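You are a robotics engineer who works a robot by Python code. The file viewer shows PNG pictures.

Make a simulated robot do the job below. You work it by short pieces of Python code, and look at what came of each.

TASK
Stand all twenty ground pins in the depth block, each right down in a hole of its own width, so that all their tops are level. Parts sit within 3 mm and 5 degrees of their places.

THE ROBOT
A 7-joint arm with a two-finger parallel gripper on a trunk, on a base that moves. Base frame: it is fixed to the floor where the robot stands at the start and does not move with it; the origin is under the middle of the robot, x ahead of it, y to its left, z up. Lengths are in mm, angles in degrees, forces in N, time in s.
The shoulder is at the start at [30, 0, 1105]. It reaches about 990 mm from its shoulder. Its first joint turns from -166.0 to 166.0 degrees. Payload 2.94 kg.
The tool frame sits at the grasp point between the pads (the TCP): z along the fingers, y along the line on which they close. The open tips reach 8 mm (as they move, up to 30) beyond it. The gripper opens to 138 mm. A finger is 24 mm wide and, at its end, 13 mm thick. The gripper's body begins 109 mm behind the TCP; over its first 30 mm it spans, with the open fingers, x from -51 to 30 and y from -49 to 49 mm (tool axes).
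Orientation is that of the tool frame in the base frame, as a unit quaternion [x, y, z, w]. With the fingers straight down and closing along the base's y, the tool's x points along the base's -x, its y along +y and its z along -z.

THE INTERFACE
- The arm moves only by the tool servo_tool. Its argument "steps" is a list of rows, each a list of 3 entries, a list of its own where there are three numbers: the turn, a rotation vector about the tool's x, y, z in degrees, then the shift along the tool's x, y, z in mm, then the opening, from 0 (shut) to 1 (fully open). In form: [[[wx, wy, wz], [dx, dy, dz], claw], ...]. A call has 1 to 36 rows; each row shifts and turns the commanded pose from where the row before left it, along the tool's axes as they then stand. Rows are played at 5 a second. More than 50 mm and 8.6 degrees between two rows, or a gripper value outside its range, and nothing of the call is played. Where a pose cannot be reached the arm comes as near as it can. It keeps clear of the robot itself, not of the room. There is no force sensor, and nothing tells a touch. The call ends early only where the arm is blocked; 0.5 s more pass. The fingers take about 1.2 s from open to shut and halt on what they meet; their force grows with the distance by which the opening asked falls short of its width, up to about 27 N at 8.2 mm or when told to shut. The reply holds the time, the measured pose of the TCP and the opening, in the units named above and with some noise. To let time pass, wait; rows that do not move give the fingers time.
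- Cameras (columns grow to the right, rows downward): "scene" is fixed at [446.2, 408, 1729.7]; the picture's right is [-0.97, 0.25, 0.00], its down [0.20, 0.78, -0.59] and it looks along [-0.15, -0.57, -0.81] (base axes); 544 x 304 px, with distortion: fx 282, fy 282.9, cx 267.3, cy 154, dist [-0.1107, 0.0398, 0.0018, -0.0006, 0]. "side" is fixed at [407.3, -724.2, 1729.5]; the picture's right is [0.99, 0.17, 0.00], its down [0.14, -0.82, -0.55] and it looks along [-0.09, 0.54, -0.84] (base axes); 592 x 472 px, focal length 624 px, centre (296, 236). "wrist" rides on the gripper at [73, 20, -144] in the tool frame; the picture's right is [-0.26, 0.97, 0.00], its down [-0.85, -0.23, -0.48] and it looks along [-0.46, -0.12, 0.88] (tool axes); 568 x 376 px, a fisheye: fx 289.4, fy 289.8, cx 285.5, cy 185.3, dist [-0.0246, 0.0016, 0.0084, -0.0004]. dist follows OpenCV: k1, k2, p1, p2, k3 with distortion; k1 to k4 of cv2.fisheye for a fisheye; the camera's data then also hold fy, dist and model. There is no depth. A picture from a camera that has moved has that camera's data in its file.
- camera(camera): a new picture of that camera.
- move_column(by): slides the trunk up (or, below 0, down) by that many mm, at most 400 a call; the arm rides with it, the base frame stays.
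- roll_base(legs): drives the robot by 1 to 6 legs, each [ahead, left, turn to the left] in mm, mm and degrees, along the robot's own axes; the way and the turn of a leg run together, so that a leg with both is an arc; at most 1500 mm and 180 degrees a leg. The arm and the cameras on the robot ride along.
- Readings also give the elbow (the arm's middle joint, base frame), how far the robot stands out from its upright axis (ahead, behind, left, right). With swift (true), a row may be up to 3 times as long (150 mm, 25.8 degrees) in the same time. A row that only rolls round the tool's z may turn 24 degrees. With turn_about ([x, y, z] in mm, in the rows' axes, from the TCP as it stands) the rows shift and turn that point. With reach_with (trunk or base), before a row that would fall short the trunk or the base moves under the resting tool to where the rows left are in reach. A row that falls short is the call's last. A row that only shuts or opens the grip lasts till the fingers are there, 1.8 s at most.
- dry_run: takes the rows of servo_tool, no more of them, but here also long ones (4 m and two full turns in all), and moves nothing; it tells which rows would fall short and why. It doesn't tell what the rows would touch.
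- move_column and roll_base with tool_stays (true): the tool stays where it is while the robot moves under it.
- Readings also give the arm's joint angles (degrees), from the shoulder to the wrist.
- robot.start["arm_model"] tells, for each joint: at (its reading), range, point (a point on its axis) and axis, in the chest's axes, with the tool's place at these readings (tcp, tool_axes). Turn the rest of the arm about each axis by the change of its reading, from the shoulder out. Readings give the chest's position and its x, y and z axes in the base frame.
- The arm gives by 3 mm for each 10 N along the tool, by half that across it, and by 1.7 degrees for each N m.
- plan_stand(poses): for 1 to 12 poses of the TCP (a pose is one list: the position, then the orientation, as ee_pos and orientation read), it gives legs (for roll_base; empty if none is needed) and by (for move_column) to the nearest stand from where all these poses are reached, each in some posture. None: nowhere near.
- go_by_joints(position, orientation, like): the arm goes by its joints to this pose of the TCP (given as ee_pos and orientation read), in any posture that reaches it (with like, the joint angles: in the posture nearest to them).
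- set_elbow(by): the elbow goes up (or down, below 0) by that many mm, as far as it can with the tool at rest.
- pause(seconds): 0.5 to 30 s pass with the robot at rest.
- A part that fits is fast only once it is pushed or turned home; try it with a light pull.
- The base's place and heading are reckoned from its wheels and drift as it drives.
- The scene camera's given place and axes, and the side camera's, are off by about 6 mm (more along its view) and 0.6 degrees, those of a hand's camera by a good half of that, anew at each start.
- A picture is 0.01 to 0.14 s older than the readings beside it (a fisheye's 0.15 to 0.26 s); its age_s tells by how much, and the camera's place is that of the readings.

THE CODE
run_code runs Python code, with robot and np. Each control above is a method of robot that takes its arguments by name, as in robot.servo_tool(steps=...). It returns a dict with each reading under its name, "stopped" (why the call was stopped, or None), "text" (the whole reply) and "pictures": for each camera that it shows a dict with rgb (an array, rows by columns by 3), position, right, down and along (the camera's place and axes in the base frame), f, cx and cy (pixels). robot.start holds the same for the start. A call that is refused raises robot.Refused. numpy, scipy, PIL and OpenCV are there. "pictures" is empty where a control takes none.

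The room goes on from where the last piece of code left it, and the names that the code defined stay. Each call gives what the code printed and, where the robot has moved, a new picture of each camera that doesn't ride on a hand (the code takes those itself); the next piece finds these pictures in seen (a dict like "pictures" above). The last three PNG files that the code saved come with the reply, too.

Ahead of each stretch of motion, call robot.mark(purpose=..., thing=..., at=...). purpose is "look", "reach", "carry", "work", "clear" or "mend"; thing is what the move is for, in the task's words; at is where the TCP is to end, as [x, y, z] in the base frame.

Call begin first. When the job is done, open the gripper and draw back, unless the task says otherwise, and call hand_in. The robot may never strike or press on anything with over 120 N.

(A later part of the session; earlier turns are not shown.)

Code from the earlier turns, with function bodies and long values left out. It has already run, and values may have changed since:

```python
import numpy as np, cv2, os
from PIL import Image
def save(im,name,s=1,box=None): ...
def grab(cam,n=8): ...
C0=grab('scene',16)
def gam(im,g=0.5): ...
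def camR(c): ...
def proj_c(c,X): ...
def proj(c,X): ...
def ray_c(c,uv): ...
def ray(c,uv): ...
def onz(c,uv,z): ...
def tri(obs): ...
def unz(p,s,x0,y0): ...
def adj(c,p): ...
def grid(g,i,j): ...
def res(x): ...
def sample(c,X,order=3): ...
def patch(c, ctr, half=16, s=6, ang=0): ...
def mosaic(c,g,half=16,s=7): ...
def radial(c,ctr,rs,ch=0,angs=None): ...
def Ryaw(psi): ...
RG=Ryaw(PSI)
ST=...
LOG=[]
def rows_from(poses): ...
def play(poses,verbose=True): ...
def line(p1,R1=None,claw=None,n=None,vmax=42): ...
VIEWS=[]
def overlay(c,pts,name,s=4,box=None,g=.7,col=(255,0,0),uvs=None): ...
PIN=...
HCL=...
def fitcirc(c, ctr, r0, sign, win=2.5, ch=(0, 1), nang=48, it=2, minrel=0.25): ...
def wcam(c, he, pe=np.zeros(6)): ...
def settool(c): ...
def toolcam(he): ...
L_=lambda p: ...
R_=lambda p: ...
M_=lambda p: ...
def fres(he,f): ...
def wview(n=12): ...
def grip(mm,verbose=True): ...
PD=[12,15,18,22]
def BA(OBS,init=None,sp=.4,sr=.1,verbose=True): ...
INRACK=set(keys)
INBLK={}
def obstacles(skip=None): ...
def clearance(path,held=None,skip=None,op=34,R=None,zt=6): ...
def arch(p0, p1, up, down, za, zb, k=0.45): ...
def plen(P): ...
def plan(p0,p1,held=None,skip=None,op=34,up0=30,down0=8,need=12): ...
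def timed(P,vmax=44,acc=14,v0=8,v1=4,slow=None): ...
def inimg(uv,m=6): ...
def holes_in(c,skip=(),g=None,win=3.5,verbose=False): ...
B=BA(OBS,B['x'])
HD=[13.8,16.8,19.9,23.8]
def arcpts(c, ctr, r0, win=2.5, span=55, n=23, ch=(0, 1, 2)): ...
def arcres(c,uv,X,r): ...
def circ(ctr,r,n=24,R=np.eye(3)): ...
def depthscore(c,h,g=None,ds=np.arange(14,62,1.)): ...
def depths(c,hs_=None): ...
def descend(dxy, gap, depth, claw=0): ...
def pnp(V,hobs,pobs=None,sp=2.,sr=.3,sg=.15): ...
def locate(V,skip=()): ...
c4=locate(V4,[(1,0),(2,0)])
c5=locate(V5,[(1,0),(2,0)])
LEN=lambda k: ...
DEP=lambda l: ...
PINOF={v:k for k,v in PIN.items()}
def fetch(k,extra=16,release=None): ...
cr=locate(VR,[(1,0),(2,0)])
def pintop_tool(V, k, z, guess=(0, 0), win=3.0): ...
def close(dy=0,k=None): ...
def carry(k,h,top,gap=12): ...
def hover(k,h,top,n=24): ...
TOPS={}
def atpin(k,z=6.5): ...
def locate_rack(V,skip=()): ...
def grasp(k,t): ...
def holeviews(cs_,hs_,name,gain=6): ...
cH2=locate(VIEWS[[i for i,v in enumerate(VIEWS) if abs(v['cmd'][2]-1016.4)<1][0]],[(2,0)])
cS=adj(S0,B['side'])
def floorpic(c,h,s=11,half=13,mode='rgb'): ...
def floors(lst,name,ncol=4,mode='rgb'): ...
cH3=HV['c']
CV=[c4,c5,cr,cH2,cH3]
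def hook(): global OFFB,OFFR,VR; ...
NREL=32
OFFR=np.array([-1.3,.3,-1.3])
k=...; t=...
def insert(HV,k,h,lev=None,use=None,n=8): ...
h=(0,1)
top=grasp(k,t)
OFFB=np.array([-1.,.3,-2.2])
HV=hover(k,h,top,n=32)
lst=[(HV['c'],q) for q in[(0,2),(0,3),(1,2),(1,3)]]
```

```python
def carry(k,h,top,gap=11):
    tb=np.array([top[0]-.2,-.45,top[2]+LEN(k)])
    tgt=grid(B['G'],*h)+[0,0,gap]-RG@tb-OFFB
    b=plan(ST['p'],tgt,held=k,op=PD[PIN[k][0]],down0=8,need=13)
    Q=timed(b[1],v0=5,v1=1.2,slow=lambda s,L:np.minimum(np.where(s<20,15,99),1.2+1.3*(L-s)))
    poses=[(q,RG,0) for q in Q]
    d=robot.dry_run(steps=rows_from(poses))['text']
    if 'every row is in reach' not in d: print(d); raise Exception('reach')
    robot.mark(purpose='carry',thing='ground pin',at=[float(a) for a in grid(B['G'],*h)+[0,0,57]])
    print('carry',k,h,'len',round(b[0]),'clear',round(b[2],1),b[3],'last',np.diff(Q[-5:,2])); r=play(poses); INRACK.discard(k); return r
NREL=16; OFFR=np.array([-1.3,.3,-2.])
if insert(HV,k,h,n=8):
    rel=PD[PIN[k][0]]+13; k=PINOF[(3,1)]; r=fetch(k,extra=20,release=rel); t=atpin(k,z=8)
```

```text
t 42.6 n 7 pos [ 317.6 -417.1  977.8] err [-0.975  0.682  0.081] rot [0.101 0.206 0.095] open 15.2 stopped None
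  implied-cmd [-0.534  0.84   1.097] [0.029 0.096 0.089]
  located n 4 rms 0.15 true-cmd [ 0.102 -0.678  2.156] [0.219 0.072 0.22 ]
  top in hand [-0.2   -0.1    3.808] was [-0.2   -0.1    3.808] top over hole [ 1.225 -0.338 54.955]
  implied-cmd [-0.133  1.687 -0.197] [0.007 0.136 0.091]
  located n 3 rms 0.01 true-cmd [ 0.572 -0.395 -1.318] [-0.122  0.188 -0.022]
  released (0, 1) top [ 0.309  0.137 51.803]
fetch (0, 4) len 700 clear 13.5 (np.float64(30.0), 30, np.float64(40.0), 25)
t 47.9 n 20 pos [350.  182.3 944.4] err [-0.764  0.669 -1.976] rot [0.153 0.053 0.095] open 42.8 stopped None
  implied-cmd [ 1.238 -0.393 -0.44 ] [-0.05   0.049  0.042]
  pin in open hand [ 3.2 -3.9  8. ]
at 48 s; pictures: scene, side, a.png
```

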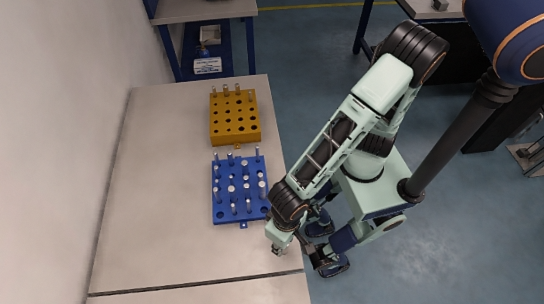

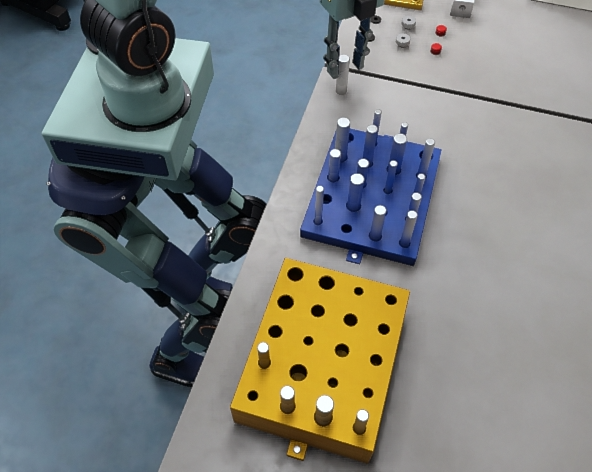

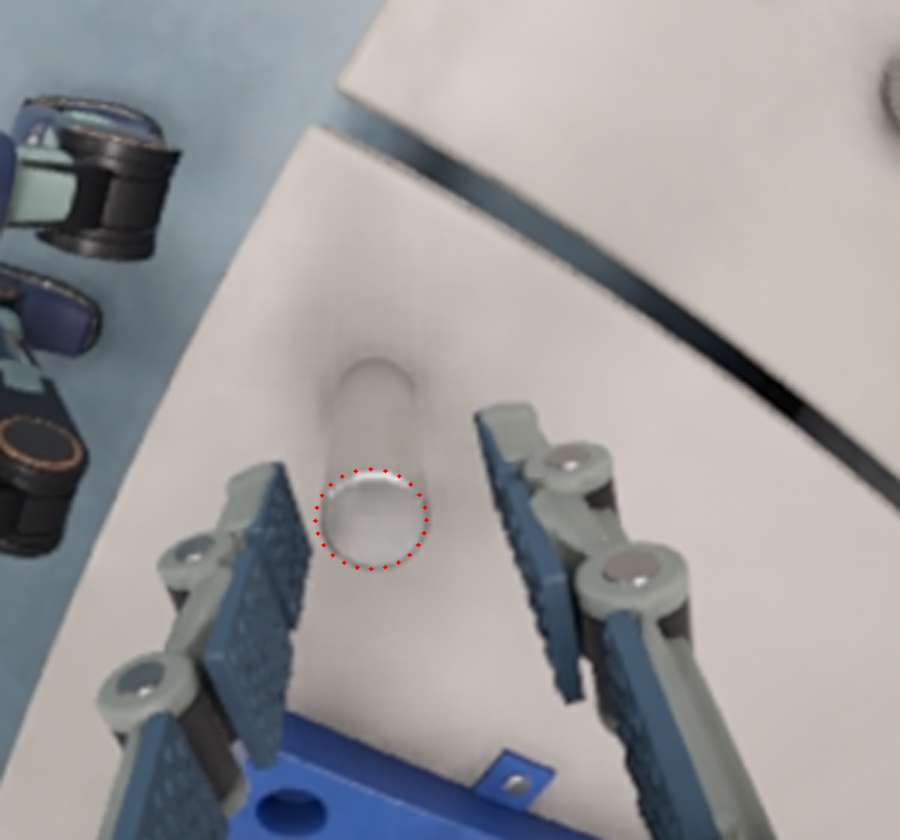

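```python
V=VIEWS[-1]; tc=toolcam(B['he']); tc['avg']=V['avg']
Vx=dict(tc); Vx['avg']=np.clip((V['avg']-110)*2.2,0,255)
overlay(Vx,np.vstack([circ(t,11),circ(t+[0,0,82],11)]),'a.png',9,(240,105,335,205),g=1)
```

```text
at 48 s; pictures: a.png
```

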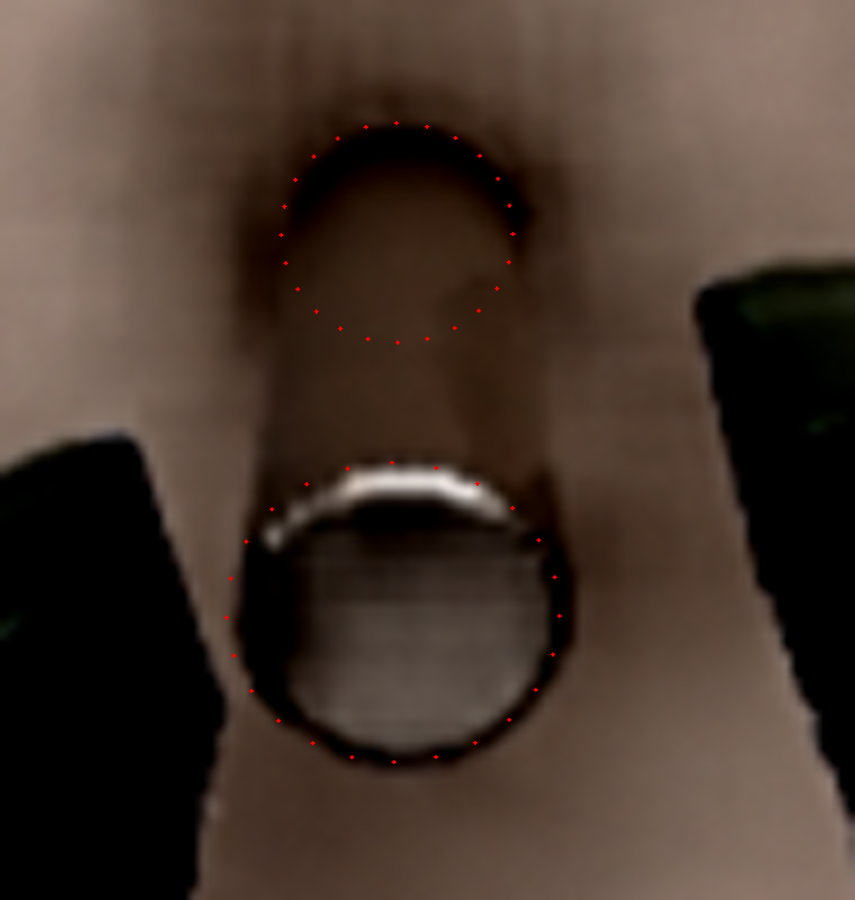

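```python
p=ST['p']+RG@[2,-2.7,0]; play([(p,RG,35/138),(p,RG,0)])
V=wview(10); top,tc=pintop_tool(V,k,5.5,(0,-.5),win=1.5); print(top)
Vx=dict(tc); Vx['avg']=np.clip((V['avg']-60)*1.6,0,255)
overlay(Vx,np.vstack([circ(top,11),circ(top+[0,0,82],11)]),'a.png',9,(240,105,335,205),g=1)
```

```text
t 48.5 n 2 pos [347.7 181.9 945.1] err [ 0.295  0.344 -1.276] rot [0.153 0.053 0.095] open 21.5 stopped None
  implied-cmd [ 1.206  0.572 -0.135] [ 0.142 -0.026  0.059]
[ 1.6 -0.3  5.5]
at 49 s; pictures: scene, side, a.png
```

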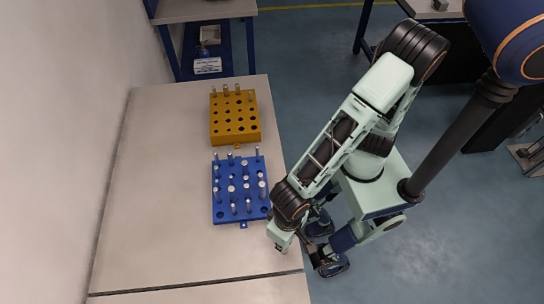

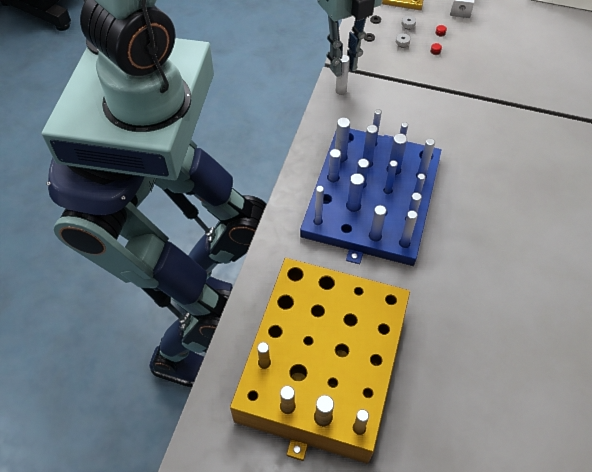

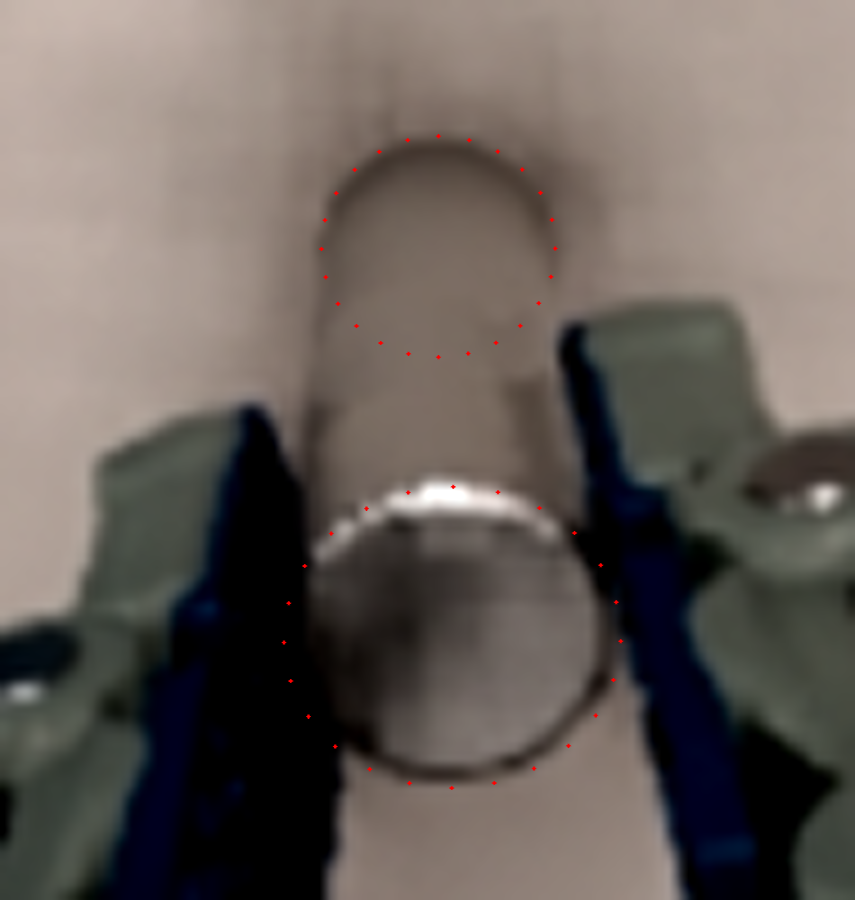

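```python
top=np.array([1.3,-.4,6.5]); h=(1,1); OFFB=np.array([-.6,.2,-2.4])
r=carry(k,h,top); HV=hover(k,h,top,n=48); CV.append(HV['c'])
lst=[(HV['c'],q) for q in[(0,3),(1,2),(1,3),(2,3)]]
floors(lst,'b.png'); floors(lst,'c.png',mode=(0,.3,1))
```

```text
carry (0, 4) (1, 1) len 738 clear 16.4 (np.float64(70.0), 60, np.float64(8.0), 40) last [-15.125 -17.933  -8.861  -2.83 ]
t 53.2 n 22 pos [ 363.8 -424.3 1023.9] err [-3.026  0.932 -0.111] rot [0.204 0.155 0.095] open 21.5 stopped None
  implied-cmd [-0.71   1.269  0.782] [0.064 0.057 0.071]
  located n 9 rms 0.1 true-cmd [-1.647 -1.205  2.144] [-0.021 -0.119 -0.054]
  top [ 1.7 -0.7  6.5] bottom(tool) [ 1.333 -0.543 88.701] n 23 sd 0.13 
  bottom-hole [-1.078 -1.31  16.341] hole fit [-0.103 -0.133  0.   ]
  with side [-1.177 -0.819 18.141] sd 0.13 23
at 53 s; pictures: scene, side, a.png, b.png, c.png
```

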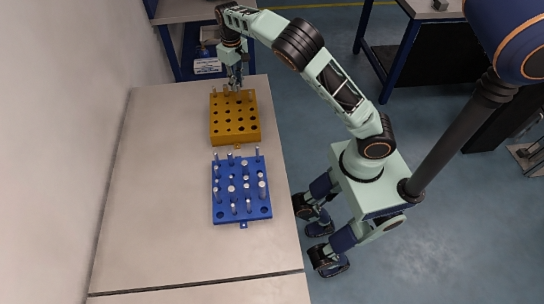

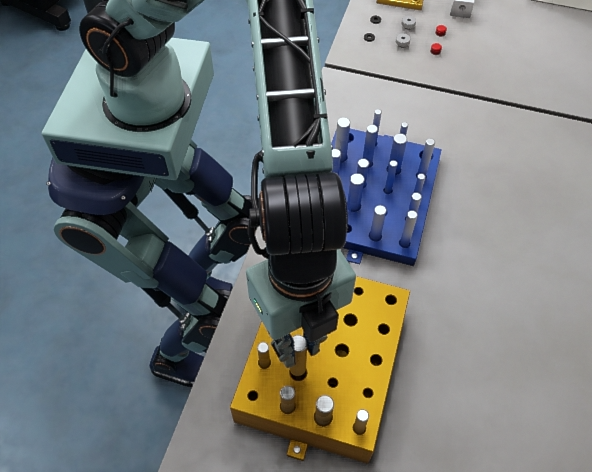

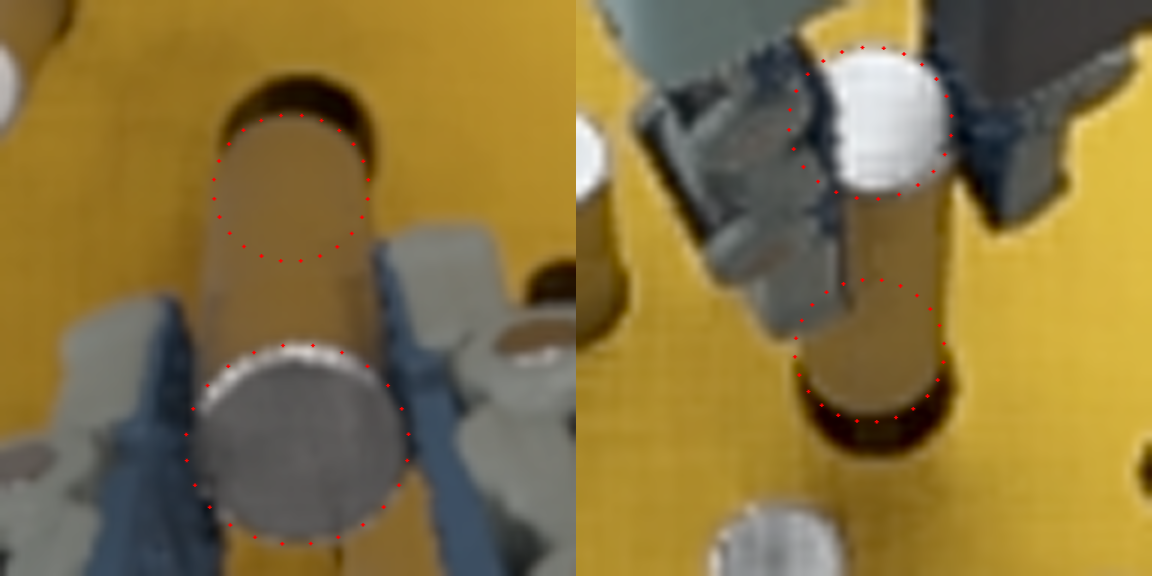

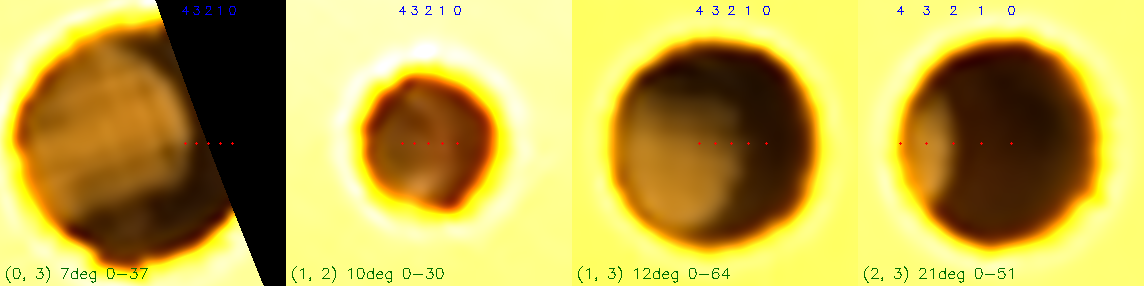

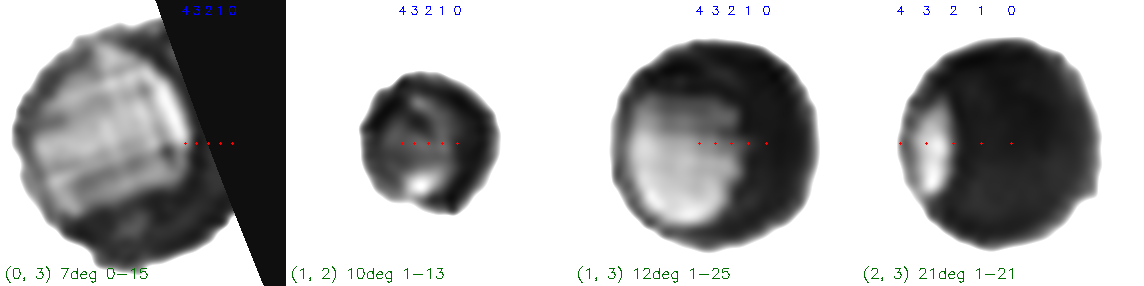

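```python
r=robot.pause(seconds=.5); ST['last']=r; print(r['text'])
HV2=hover(k,h,top,n=12)
for l in LOG[-12:]: print(l['r']['time'],l['cmd'],l['r']['chest position'],l['r']['elbow'],l['r']['trunk travel left (down, up)'])
```

```text
time: 53.7
ee_pos: [363.7, -424.4, 1024.4]
orientation: [0.439, 0.898, 0.001, -0.001]
opening: 21.5
joint angles: [17.7, 39.1, -53.1, 84.0, 31.8, 72.9, -21.8]
elbow: [253.6, -99.3, 1372.2]
trunk travel left (down, up): [-325.0, 129.0]
robot x, y, heading: [0.7, 3.0, -0.0]
stands out: [421.0, 283.0, 283.0, 477.0]
chest position: [0.4, -0.5, 1105.3]
chest axes: [[1.0, 0.0, -0.0001], [0.0, 1.0, 0.0002], [0.0001, -0.0002, 1.0]]
  implied-cmd [-0.886  1.142  1.3  ] [0.056 0.039 0.053]
  located n 10 rms 0.1 true-cmd [-1.116  0.02  -0.311] [-0.001 -0.065 -0.036]
  top [ 1.7 -0.7  6.5] bottom(tool) [ 1.342 -0.571 88.7  ] n 23 sd 0.11 
  bottom-hole [-0.659 -0.063 13.887] hole fit [ 0.057 -0.75   0.   ]
  with side [-0.951  0.322 15.562] sd 0.13 23
28.1 [ 453.885 -111.267  960.085] [0.6, -0.7, 1103.9] [200.8, 51.5, 1419.1] [-325.0, 129.0]
31.6 [ 453.537 -482.134 1032.926] [0.0, -1.1, 1103.4] [279.0, -175.1, 1303.0] [-325.0, 129.0]
33.4 [ 454.403 -482.216  977.897] [-1.3, 0.5, 1104.8] [286.5, -174.5, 1290.8] [-325.0, 129.0]
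34.0 [ 454.403 -482.216  977.897] [-1.0, 0.1, 1104.6] [291.6, -171.3, 1289.9] [-325.0, 129.0]
37.3 [ 401.127 -154.2    943.494] [-0.8, 0.0, 1105.1] [192.1, 28.3, 1428.2] [-325.0, 129.0]
38.1 [ 401.127 -154.2    943.494] [-0.9, 0.0, 1105.1] [189.7, 29.8, 1429.3] [-325.0, 129.0]
41.1 [ 318.667 -418.363 1014.119] [0.0, 0.9, 1105.2] [223.9, -94.9, 1394.6] [-325.0, 129.0]
42.6 [ 318.575 -417.782  977.719] [0.2, -0.2, 1105.2] [239.3, -101.6, 1382.8] [-325.0, 129.0]
43.4 [ 318.575 -417.782  977.719] [0.3, -0.4, 1105.2] [239.3, -101.6, 1382.8] [-325.0, 129.0]
47.9 [350.764 181.631 946.376] [0.3, -0.4, 1105.0] [111.9, 78.8, 1451.0] [-325.0, 129.0]
48.5 [347.405 181.556 946.376] [0.3, -0.4, 1105.0] [105.6, 75.1, 1449.3] [-325.0, 129.0]
53.2 [ 366.826 -425.232 1024.011] [0.5, -0.5, 1105.3] [253.6, -99.3, 1372.2] [-325.0, 129.0]
at 54 s; pictures: scene, side, a.png
```

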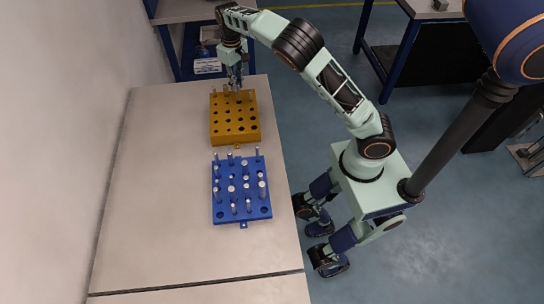

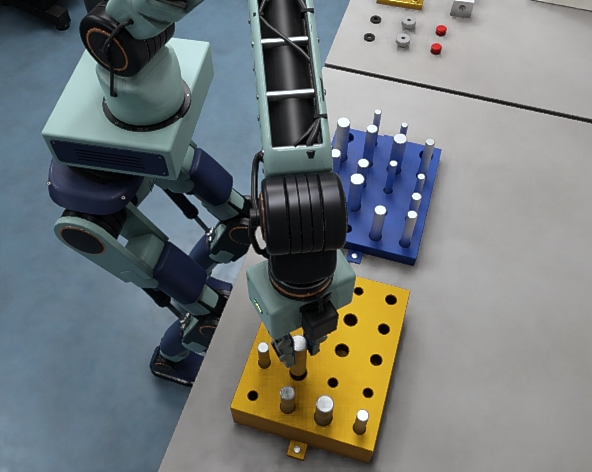

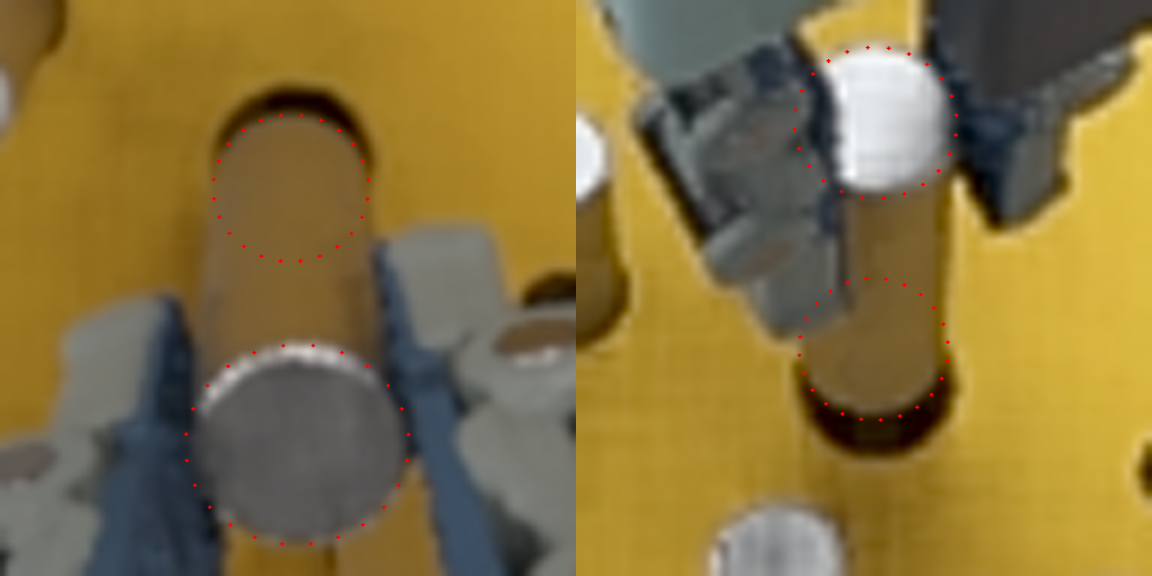

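```python
def carry(k,h,top,gap=10):
    tb=np.array([top[0]+.2,-.45,top[2]+LEN(k)])
    tgt=grid(B['G'],*h)+[0,0,gap]-RG@tb-OFFB
    b=plan(ST['p'],tgt,held=k,op=PD[PIN[k][0]],down0=8,need=13)
    Q=timed(b[1],v0=5,v1=1.2,slow=lambda s,L:np.minimum(np.where(s<20,15,99),1.2+1.3*(L-s)))
    poses=[(q,RG,0) for q in Q]
    d=robot.dry_run(steps=rows_from(poses))['text']
    if 'every row is in reach' not in d: print(d); raise Exception('reach')
    robot.mark(purpose='carry',thing='ground pin',at=[float(a) for a in grid(B['G'],*h)+[0,0,57]])
    print('carry',k,h,'len',round(b[0]),'clear',round(b[2],1),b[3]); r=play(poses+[poses[-1]]*2); INRACK.discard(k); return r
def best(HV):
    X,X2=HV['X'],HV['X2']; e=(HV['c']['position']-X)[:2]; e/=np.linalg.norm(e); Xa=X+np.r_[e*.45,0]
    return np.r_[(Xa[:2]+X2[:2])/2,X[2]] if np.linalg.norm((X2-Xa)[:2])<.5 else Xa
def insert(HV,k,h,lev=None,n=6):
    global OFFB
    lev=PIN[k][1] if lev is None else lev
    X=best(HV); d=(HV['H']-X)[:2]; c=HV['c']; print('  shift',d)
    assert np.abs(d).max()<3.5
    OFFB=(OFFB+c['tp']-HV['V']['cmd'])/2
    ztop=(c['tp']+c['tR']@HV['t']-HV['H'])[2]; gap=ztop-LEN(k); total=ztop-51.3-8*(PIN[k][1]-lev)
    robot.mark(purpose='carry',thing='ground pin',at=[float(a) for a in HV['H']+[0,0,57]])
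    r=play(descend(d,gap,total-gap))
    V=wview(n); c=locate(V,[h]); t,tc=pintop_tool(V,k,HV['t'][2],HV['t'][:2],win=1); CV.append(c)
    tw=c['tp']+c['tR']@t-HV['H']; print('  top in hand',t,'was',HV['t'],'top over hole',tw)
    ok=(not r['stopped']) and np.abs(t-HV['t']).max()<1.0 and 50<tw[2]<56
    if ok: INBLK[h]=k
    else: save(gam(V['avg'],.7),'c.png',4,(160,0,460,280))
    return ok
NREL=40; OFFR=np.array([-1.2,.3,-1.5])
if insert(HV2,k,h):
    rel=PD[PIN[k][0]]+13; k=PINOF[(0,0)]; r=fetch(k,release=rel); t=atpin(k,z=8)
    lst=[(CV[-1],q) for q in[(0,3),(1,2),(0,2),(1,3)]]
    floors(lst,'b.png'); floors(lst,'c.png',mode=(0,.3,1))
```

```text
shift [ 0.899 -0.334]
t 55.4 n 7 pos [ 367.6 -425.1  979.8] err [-0.126  0.466  0.575] rot [ 0.357  0.208 -0.008] open 21.5 stopped None
  implied-cmd [ 0.335 -0.604  1.477] [0.184 0.151 0.053]
  located n 6 rms 0.1 true-cmd [-0.127 -0.778  3.402] [ 0.109  0.104 -0.015]
  top in hand [ 1.5 -0.7  6.5] was [ 1.7 -0.7  6.5] top over hole [ 0.918 -1.136 55.02 ]
  implied-cmd [ 0.552 -0.758  1.626] [0.16  0.11  0.065]
  located n 4 rms 0.08 true-cmd [ 0.869 -1.409  0.367] [ 0.037  0.127 -0.012]
  released (1, 1) top [ 0.261  0.115 51.732]
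fetch (3, 2) len 483 clear 12.5 (np.float64(40.0), 30, np.float64(30.0), 25)
t 59.6 n 16 pos [507.6 -70.3 945. ] err [-0.61   0.95   1.349] rot [ 0.05   0.103 -0.161] open 28.3 stopped None
  implied-cmd [1.367 1.005 1.158] [-0.151 -0.047 -0.014]
  pin in open hand [ 2.1 -2.4  8. ]
at 60 s; pictures: scene, side, a.png, b.png, c.png
```

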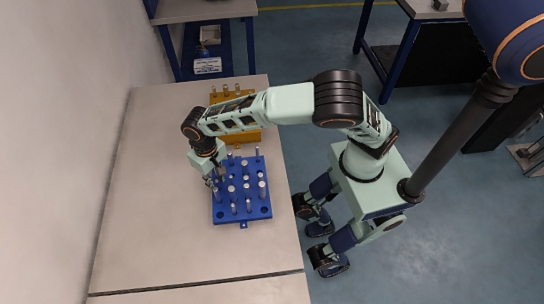

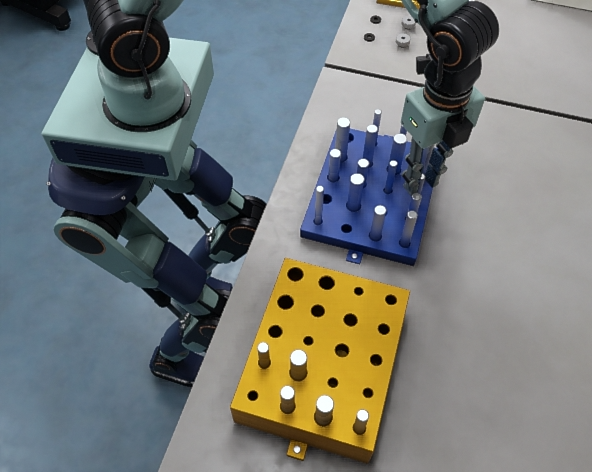

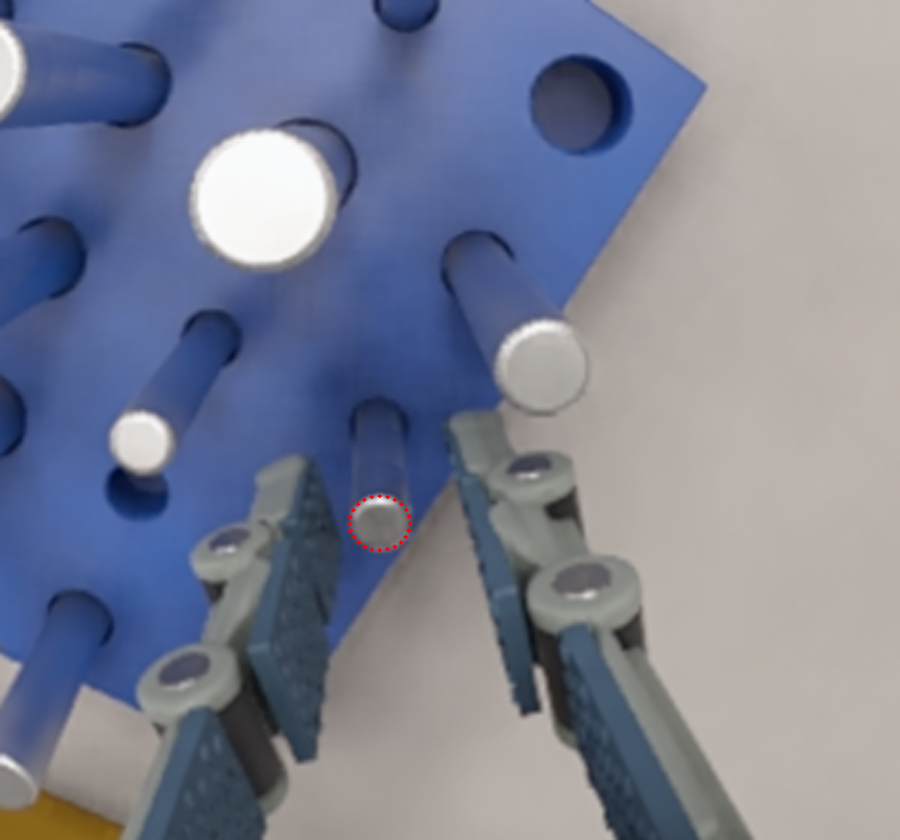

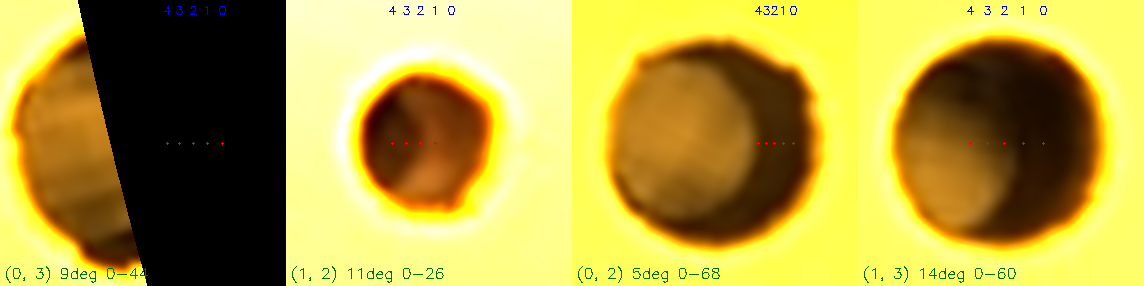

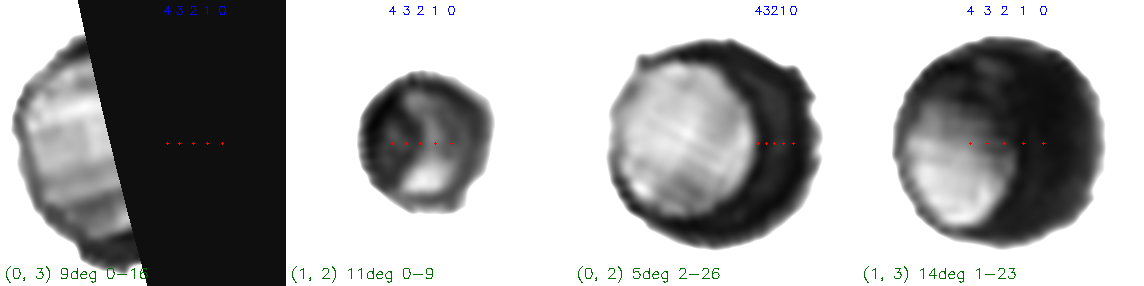

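```python
BIAS=np.array([0,-1.1,-1.3])
def grasp(k,t):
    global OFFB
    V=VIEWS[-1]; m=RG.T@(B['T'][k]-(V['ee']+BIAS)); print('  by readings',m,'by picture',t)
    close((t[1]+m[1])/2+.5,k); op=ST['last']['opening']
    assert abs(op-PD[PIN[k][0]])<1.2,('width',op)
    V=wview(10); c=locate_rack(V,[k]); 
    if c['n']<3: c['tp']=V['ee']+BIAS
    z=(c['tR'].T@(B['T'][k]-c['tp'])); print('  model top in hand',z)
    OFFB=(OFFB+c['tp']-V['cmd']+[0,0,-.5])/2
    top,tc=pintop_tool(V,k,z[2],(z[0],-.5),win=1); print('  top',top); return top
h=(2,1); top=grasp(k,t)
r=carry(k,h,top); HV=hover(k,h,top,n=48); CV.append(HV['c'])
lst=[(HV['c'],q) for q in[(1,2),(1,3),(2,3),(3,3)]]
floors(lst,'b.png'); floors(lst,'c.png',mode=(0,.3,1))
```

```text
by readings [ 1.886 -2.186  6.858] by picture [ 2.1 -2.4  8. ]
t 60.3 n 2 pos [507.7 -71.8 944.1] err [0.907 0.549 0.449] rot [ 0.05   0.103 -0.161] open 12.2 stopped None
  implied-cmd [2.036 0.065 0.244] [-0.252  0.026  0.016]
  rack n 10 rms 0.24 true-cmd [ 1.545 -1.107 -0.181] [-0.077  0.036 -0.034]
  model top in hand [2.799 0.094 6.817]
  top [2.099 0.2   6.817]
carry (3, 2) (2, 1) len 482 clear 13.9 (np.float64(50.0), 60, np.float64(8.0), 40)
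t 64.0 n 18 pos [ 413.7 -431.5 1013.1] err [-0.623  0.094 -0.847] rot [ 0.05   0.103 -0.111] open 12.2 stopped None
  implied-cmd [1.823 0.134 0.761] [-0.251 -0.001  0.057]
  located n 8 rms 0.1 true-cmd [ 0.731 -1.272 -0.917] [-0.19  -0.085 -0.106]
  top [ 2.299 -0.5    6.817] bottom(tool) [ 2.063 -0.224 81.019] n 23 sd 0.15 
  bottom-hole [ 0.833 -1.088 10.893] hole fit [ 0.162 -0.32   0.   ]
  with side [ 0.534 -0.72  12.352] sd 0.15 23
at 64 s; pictures: scene, side, a.png, b.png, c.png
```

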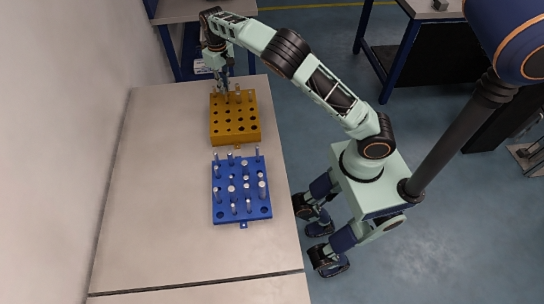

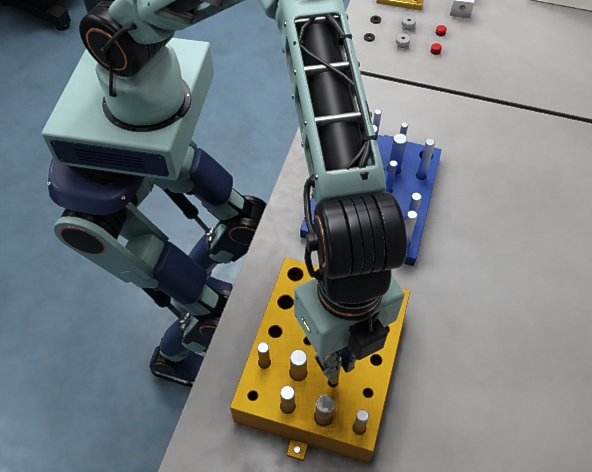

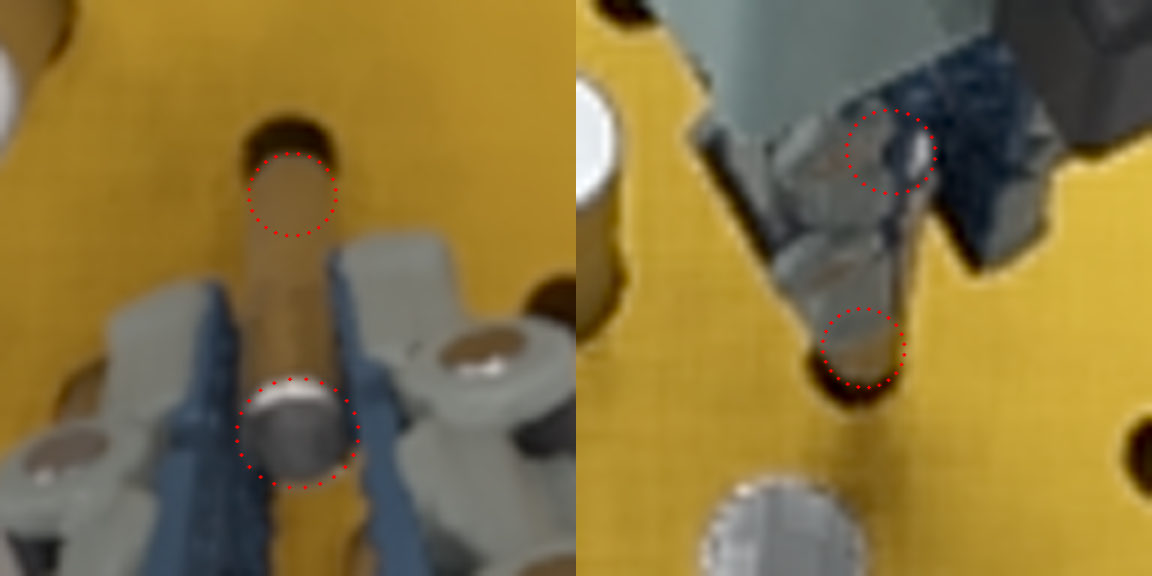

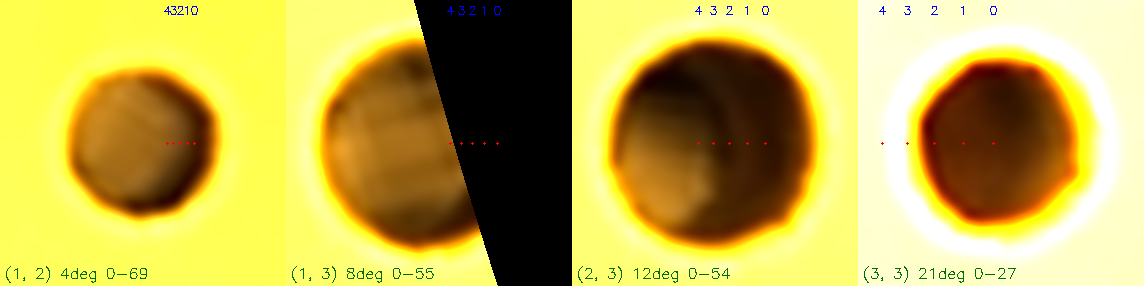

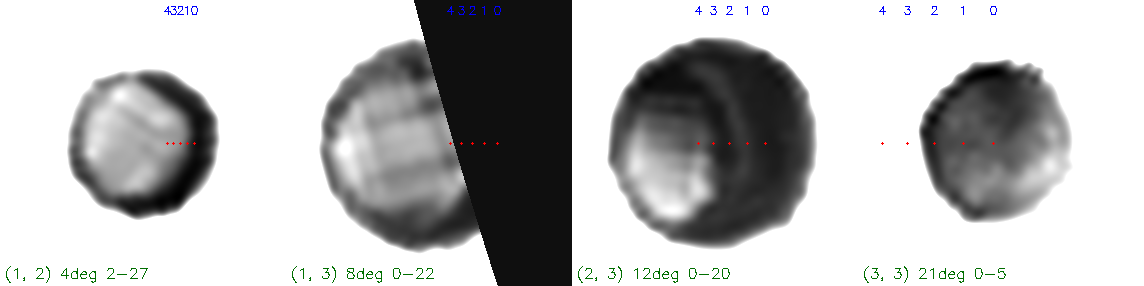

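```python
_hook=hook
def hook2():
    global OFFR
    _hook()
release_hook=hook2
def nextpin(HV,k,h,cl_lev):
    global OFFR
    if not insert(HV,k,h): return None,None
    OFFR=(OFFR+OFFB+[0,0,.5])/2
    rel=PD[PIN[k][0]]+13; k2=PINOF[cl_lev]; fetch(k2,release=rel); return k2,atpin(k2,z=8)
NREL=24; OFFR=np.array([.5,-.6,-.6])
k,t=nextpin(HV,k,h,(0,1))
lst=[(CV[-1],q) for q in[(1,2),(2,2),(2,3),(3,3)]]
floors(lst,'b.png')
```

```text
shift [-0.589  0.699]
t 65.7 n 7 pos [ 413.1 -431.6  979.2] err [-0.633 -0.705 -0.953] rot [ 0.     0.    -0.111] open 12.2 stopped None
  implied-cmd [0.674 0.055 1.016] [-0.231  0.025 -0.004]
  located n 5 rms 0.09 true-cmd [ 1.223 -0.95   1.93 ] [-0.182  0.086 -0.026]
  top in hand [ 2.299 -0.4    6.817] was [ 2.299 -0.5    6.817] top over hole [ 0.319  0.258 54.153]
  implied-cmd [0.754 0.057 0.911] [-0.231  0.035  0.   ]
  located n 6 rms 0.14 true-cmd [ 0.868 -0.821  0.114] [-0.283 -0.228 -0.052]
  released (2, 1) top [ 0.129  0.06  51.942]
fetch (2, 4) len 576 clear 13.0 (np.float64(40.0), 30, np.float64(40.0), 25)
t 70.3 n 18 pos [471.3  30.4 950.6] err [ 0.253 -0.627 -0.043] rot [ 0.101  0.206 -0.111] open 27.6 stopped None
  implied-cmd [ 0.938 -1.109 -0.432] [-0.077  0.166 -0.059]
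  pin in open hand [-0.1 -0.6  8. ]
at 70 s; pictures: scene, side, a.png, b.png
```

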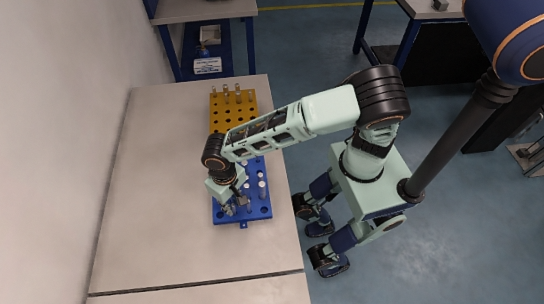

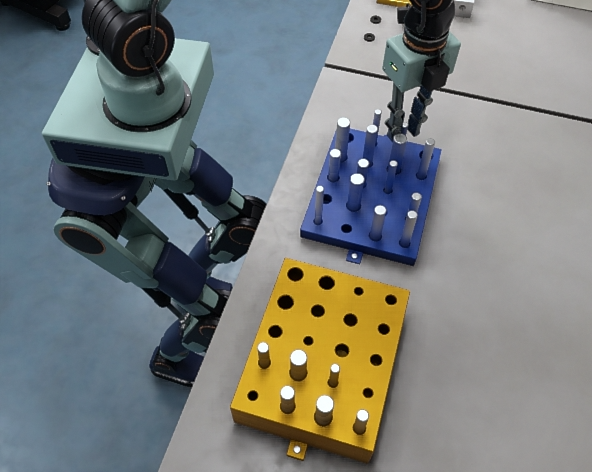

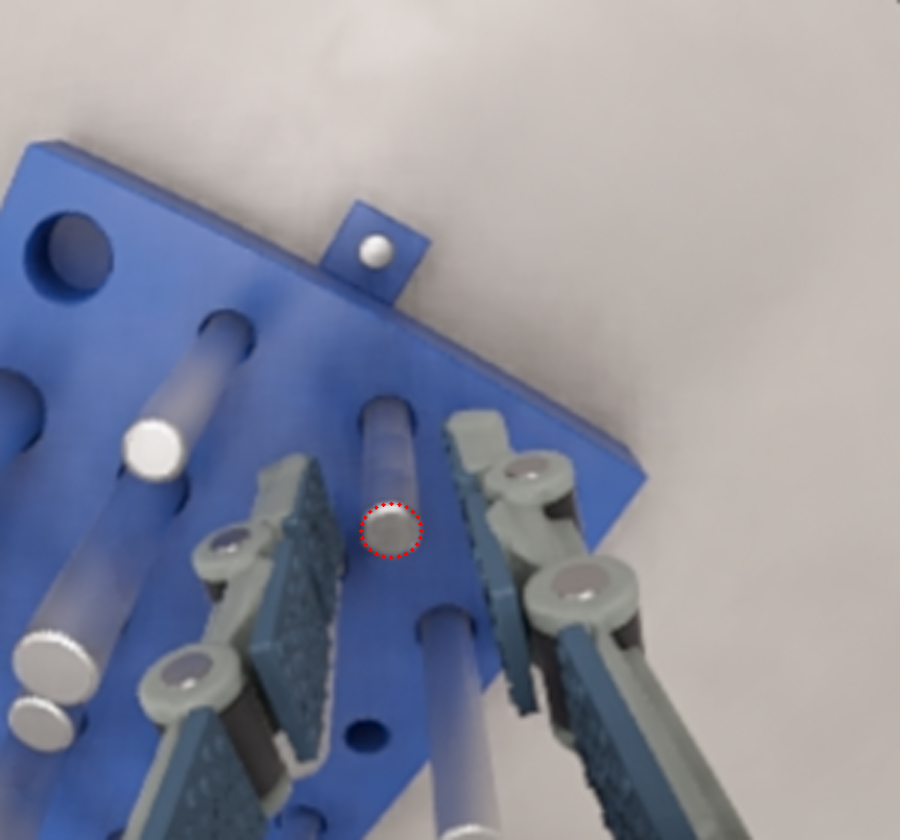

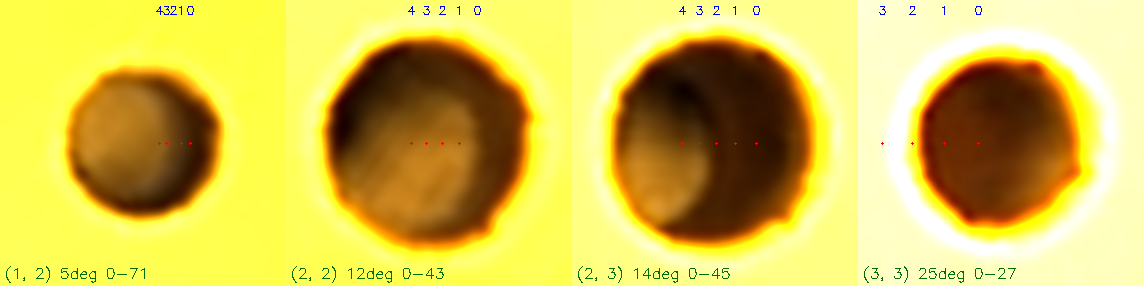

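```python
h=(3,1); top=grasp(k,t)
r=carry(k,h,top); HV=hover(k,h,top,n=48); CV.append(HV['c'])
lst=[(HV['c'],q) for q in[(2,3),(3,2),(3,3),(3,4)]]
floors(lst,'b.png'); floors(lst,'c.png',mode=(0,.3,1))
```

```text
by readings [1.416 0.167 4.302] by picture [-0.1 -0.6  8. ]
t 71.1 n 1 pos [471.2  30.5 950.7] err [ 0.153 -0.527  0.057] rot [ 0.204  0.155 -0.111] open 12.0 stopped None
  implied-cmd [ 0.934 -0.959 -0.337] [-0.058  0.13  -0.055]
  rack n 4 rms 0.15 true-cmd [ 0.96  -1.756 -1.722] [-0.022  0.145 -0.05 ]
  model top in hand [ 1.066 -0.119  4.313]
  top [ 1.166 -0.8    4.313]
carry (2, 4) (3, 1) len 590 clear 16.9 (np.float64(70.0), 60, np.float64(8.0), 25)
t 75.4 n 21 pos [ 461.8 -436.1 1019.4] err [ 0.749  0.047 -0.62 ] rot [ 0.204  0.155 -0.111] open 0.0 stopped None
  implied-cmd [0.75  0.83  0.197] [ 0.087  0.154 -0.155]
  located n 5 rms 0.07 true-cmd [ 0.806 -0.907 -0.091] [ 0.077  0.043 -0.103]
  top [-1.734 -3.7    4.313] bottom(tool) [-6.019 -0.548 86.506] n 23 sd 0.36 
  bottom-hole [ 4.432 -5.372 12.302] hole fit [-0.11   0.098  0.   ]
  with side [ 3.779 -5.434 13.312] sd 0.81 20
code30:5: RuntimeWarning: divide by zero encountered in divide
  if mode=='rgb': hi=np.percentile(p[m][:,0],97); lo=0; im=np.clip(p/hi*200,0,255).astype(np.uint8).copy()
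code30:5: RuntimeWarning: invalid value encountered in divide
  if mode=='rgb': hi=np.percentile(p[m][:,0],97); lo=0; im=np.clip(p/hi*200,0,255).astype(np.uint8).copy()
code30:5: RuntimeWarning: invalid value encountered in cast
  if mode=='rgb': hi=np.percentile(p[m][:,0],97); lo=0; im=np.clip(p/hi*200,0,255).astype(np.uint8).copy()
at 75 s; pictures: scene, side, a.png, b.png, c.png
```

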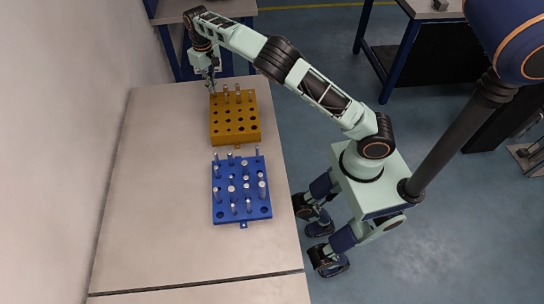

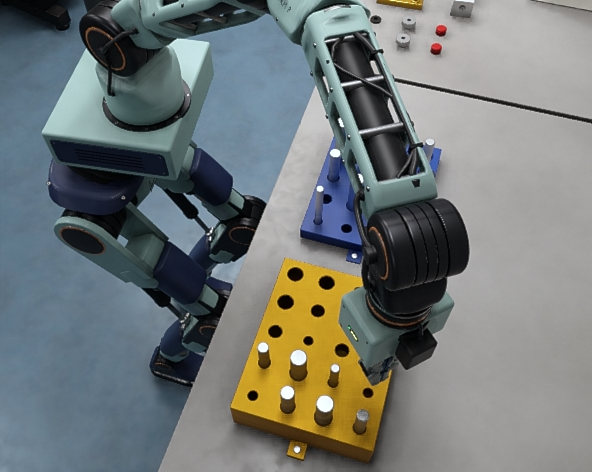

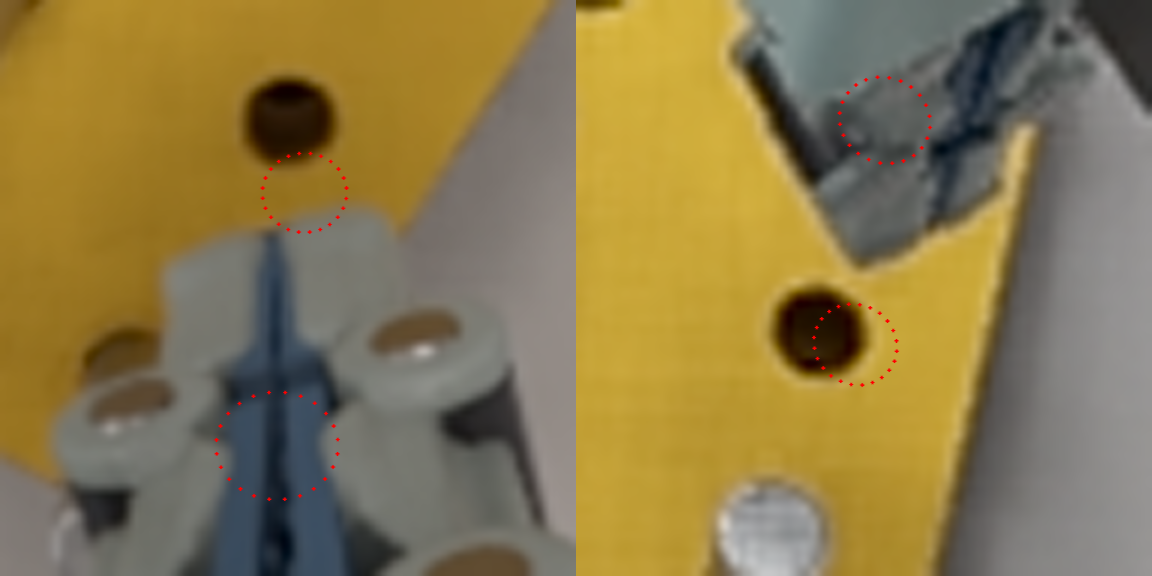

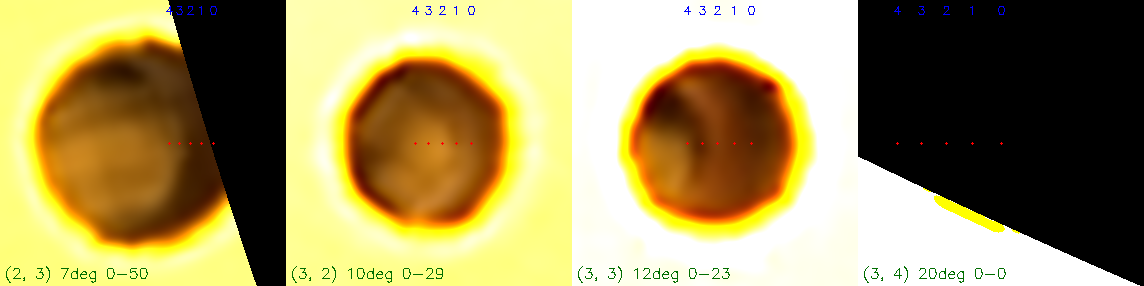

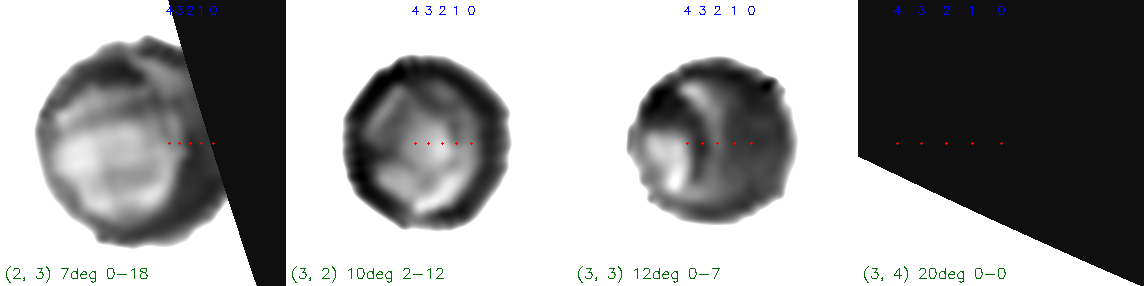

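```python
Cn=grab('scene',16); Sn=grab('side',8)
a=cv2.resize(gam(Cn['avg'],.7)[135:275,195:300],None,fx=6,fy=6,interpolation=cv2.INTER_CUBIC); b=cv2.resize(gam(C0['avg'],.7)[135:275,195:300],None,fx=6,fy=6,interpolation=cv2.INTER_CUBIC)
Image.fromarray(np.hstack([a,b])).save('a.png')
save(gam(VIEWS[-2]['avg'],.7),'b.png',4,(160,0,460,280))
save(gam(VIEWS[-1]['avg'],.7),'c.png',2)
print(LOG[-1]['r']['text']); print(LOG[-2]['r']['text'])
```

```text
time: 75.4
ee_pos: [461.8, -436.1, 1019.4]
orientation: [0.441, 0.898, 0.001, -0.002]
opening: 0.0
joint angles: [21.1, 50.3, -49.5, 62.9, 36.1, 81.3, -12.1]
elbow: [291.1, -130.7, 1318.6]
joints allow a turn about the tool's z of: [190.0, -180.0]
trunk travel left (down, up): [-325.0, 129.0]
robot x, y, heading: [0.7, 3.0, -0.0]
stands out: [517.0, 283.0, 283.0, 489.0]
chest position: [0.6, -0.9, 1106.0]
chest axes: [[1.0, 0.0, 0.0], [0.0, 1.0, 0.0], [0.0, 0.0, 1.0]]
time: 71.1
ee_pos: [471.2, 30.5, 950.7]
orientation: [0.441, 0.898, 0.001, -0.002]
opening: 12.0
joint angles: [-46.6, 30.3, -53.5, 111.2, 30.2, 53.9, 30.5]
elbow: [186.3, 127.5, 1408.0]
joints allow a turn about the tool's z of: [170.0, -230.0]
trunk travel left (down, up): [-325.0, 129.0]
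robot x, y, heading: [0.7, 3.0, -0.0]
stands out: [527.0, 283.0, 283.0, 283.0]
chest position: [0.8, 0.9, 1103.9]
chest axes: [[1.0, 0.0, 0.0], [0.0, 1.0, 0.0], [0.0, 0.0, 1.0]]
at 75 s; pictures: a.png, b.png, c.png
```

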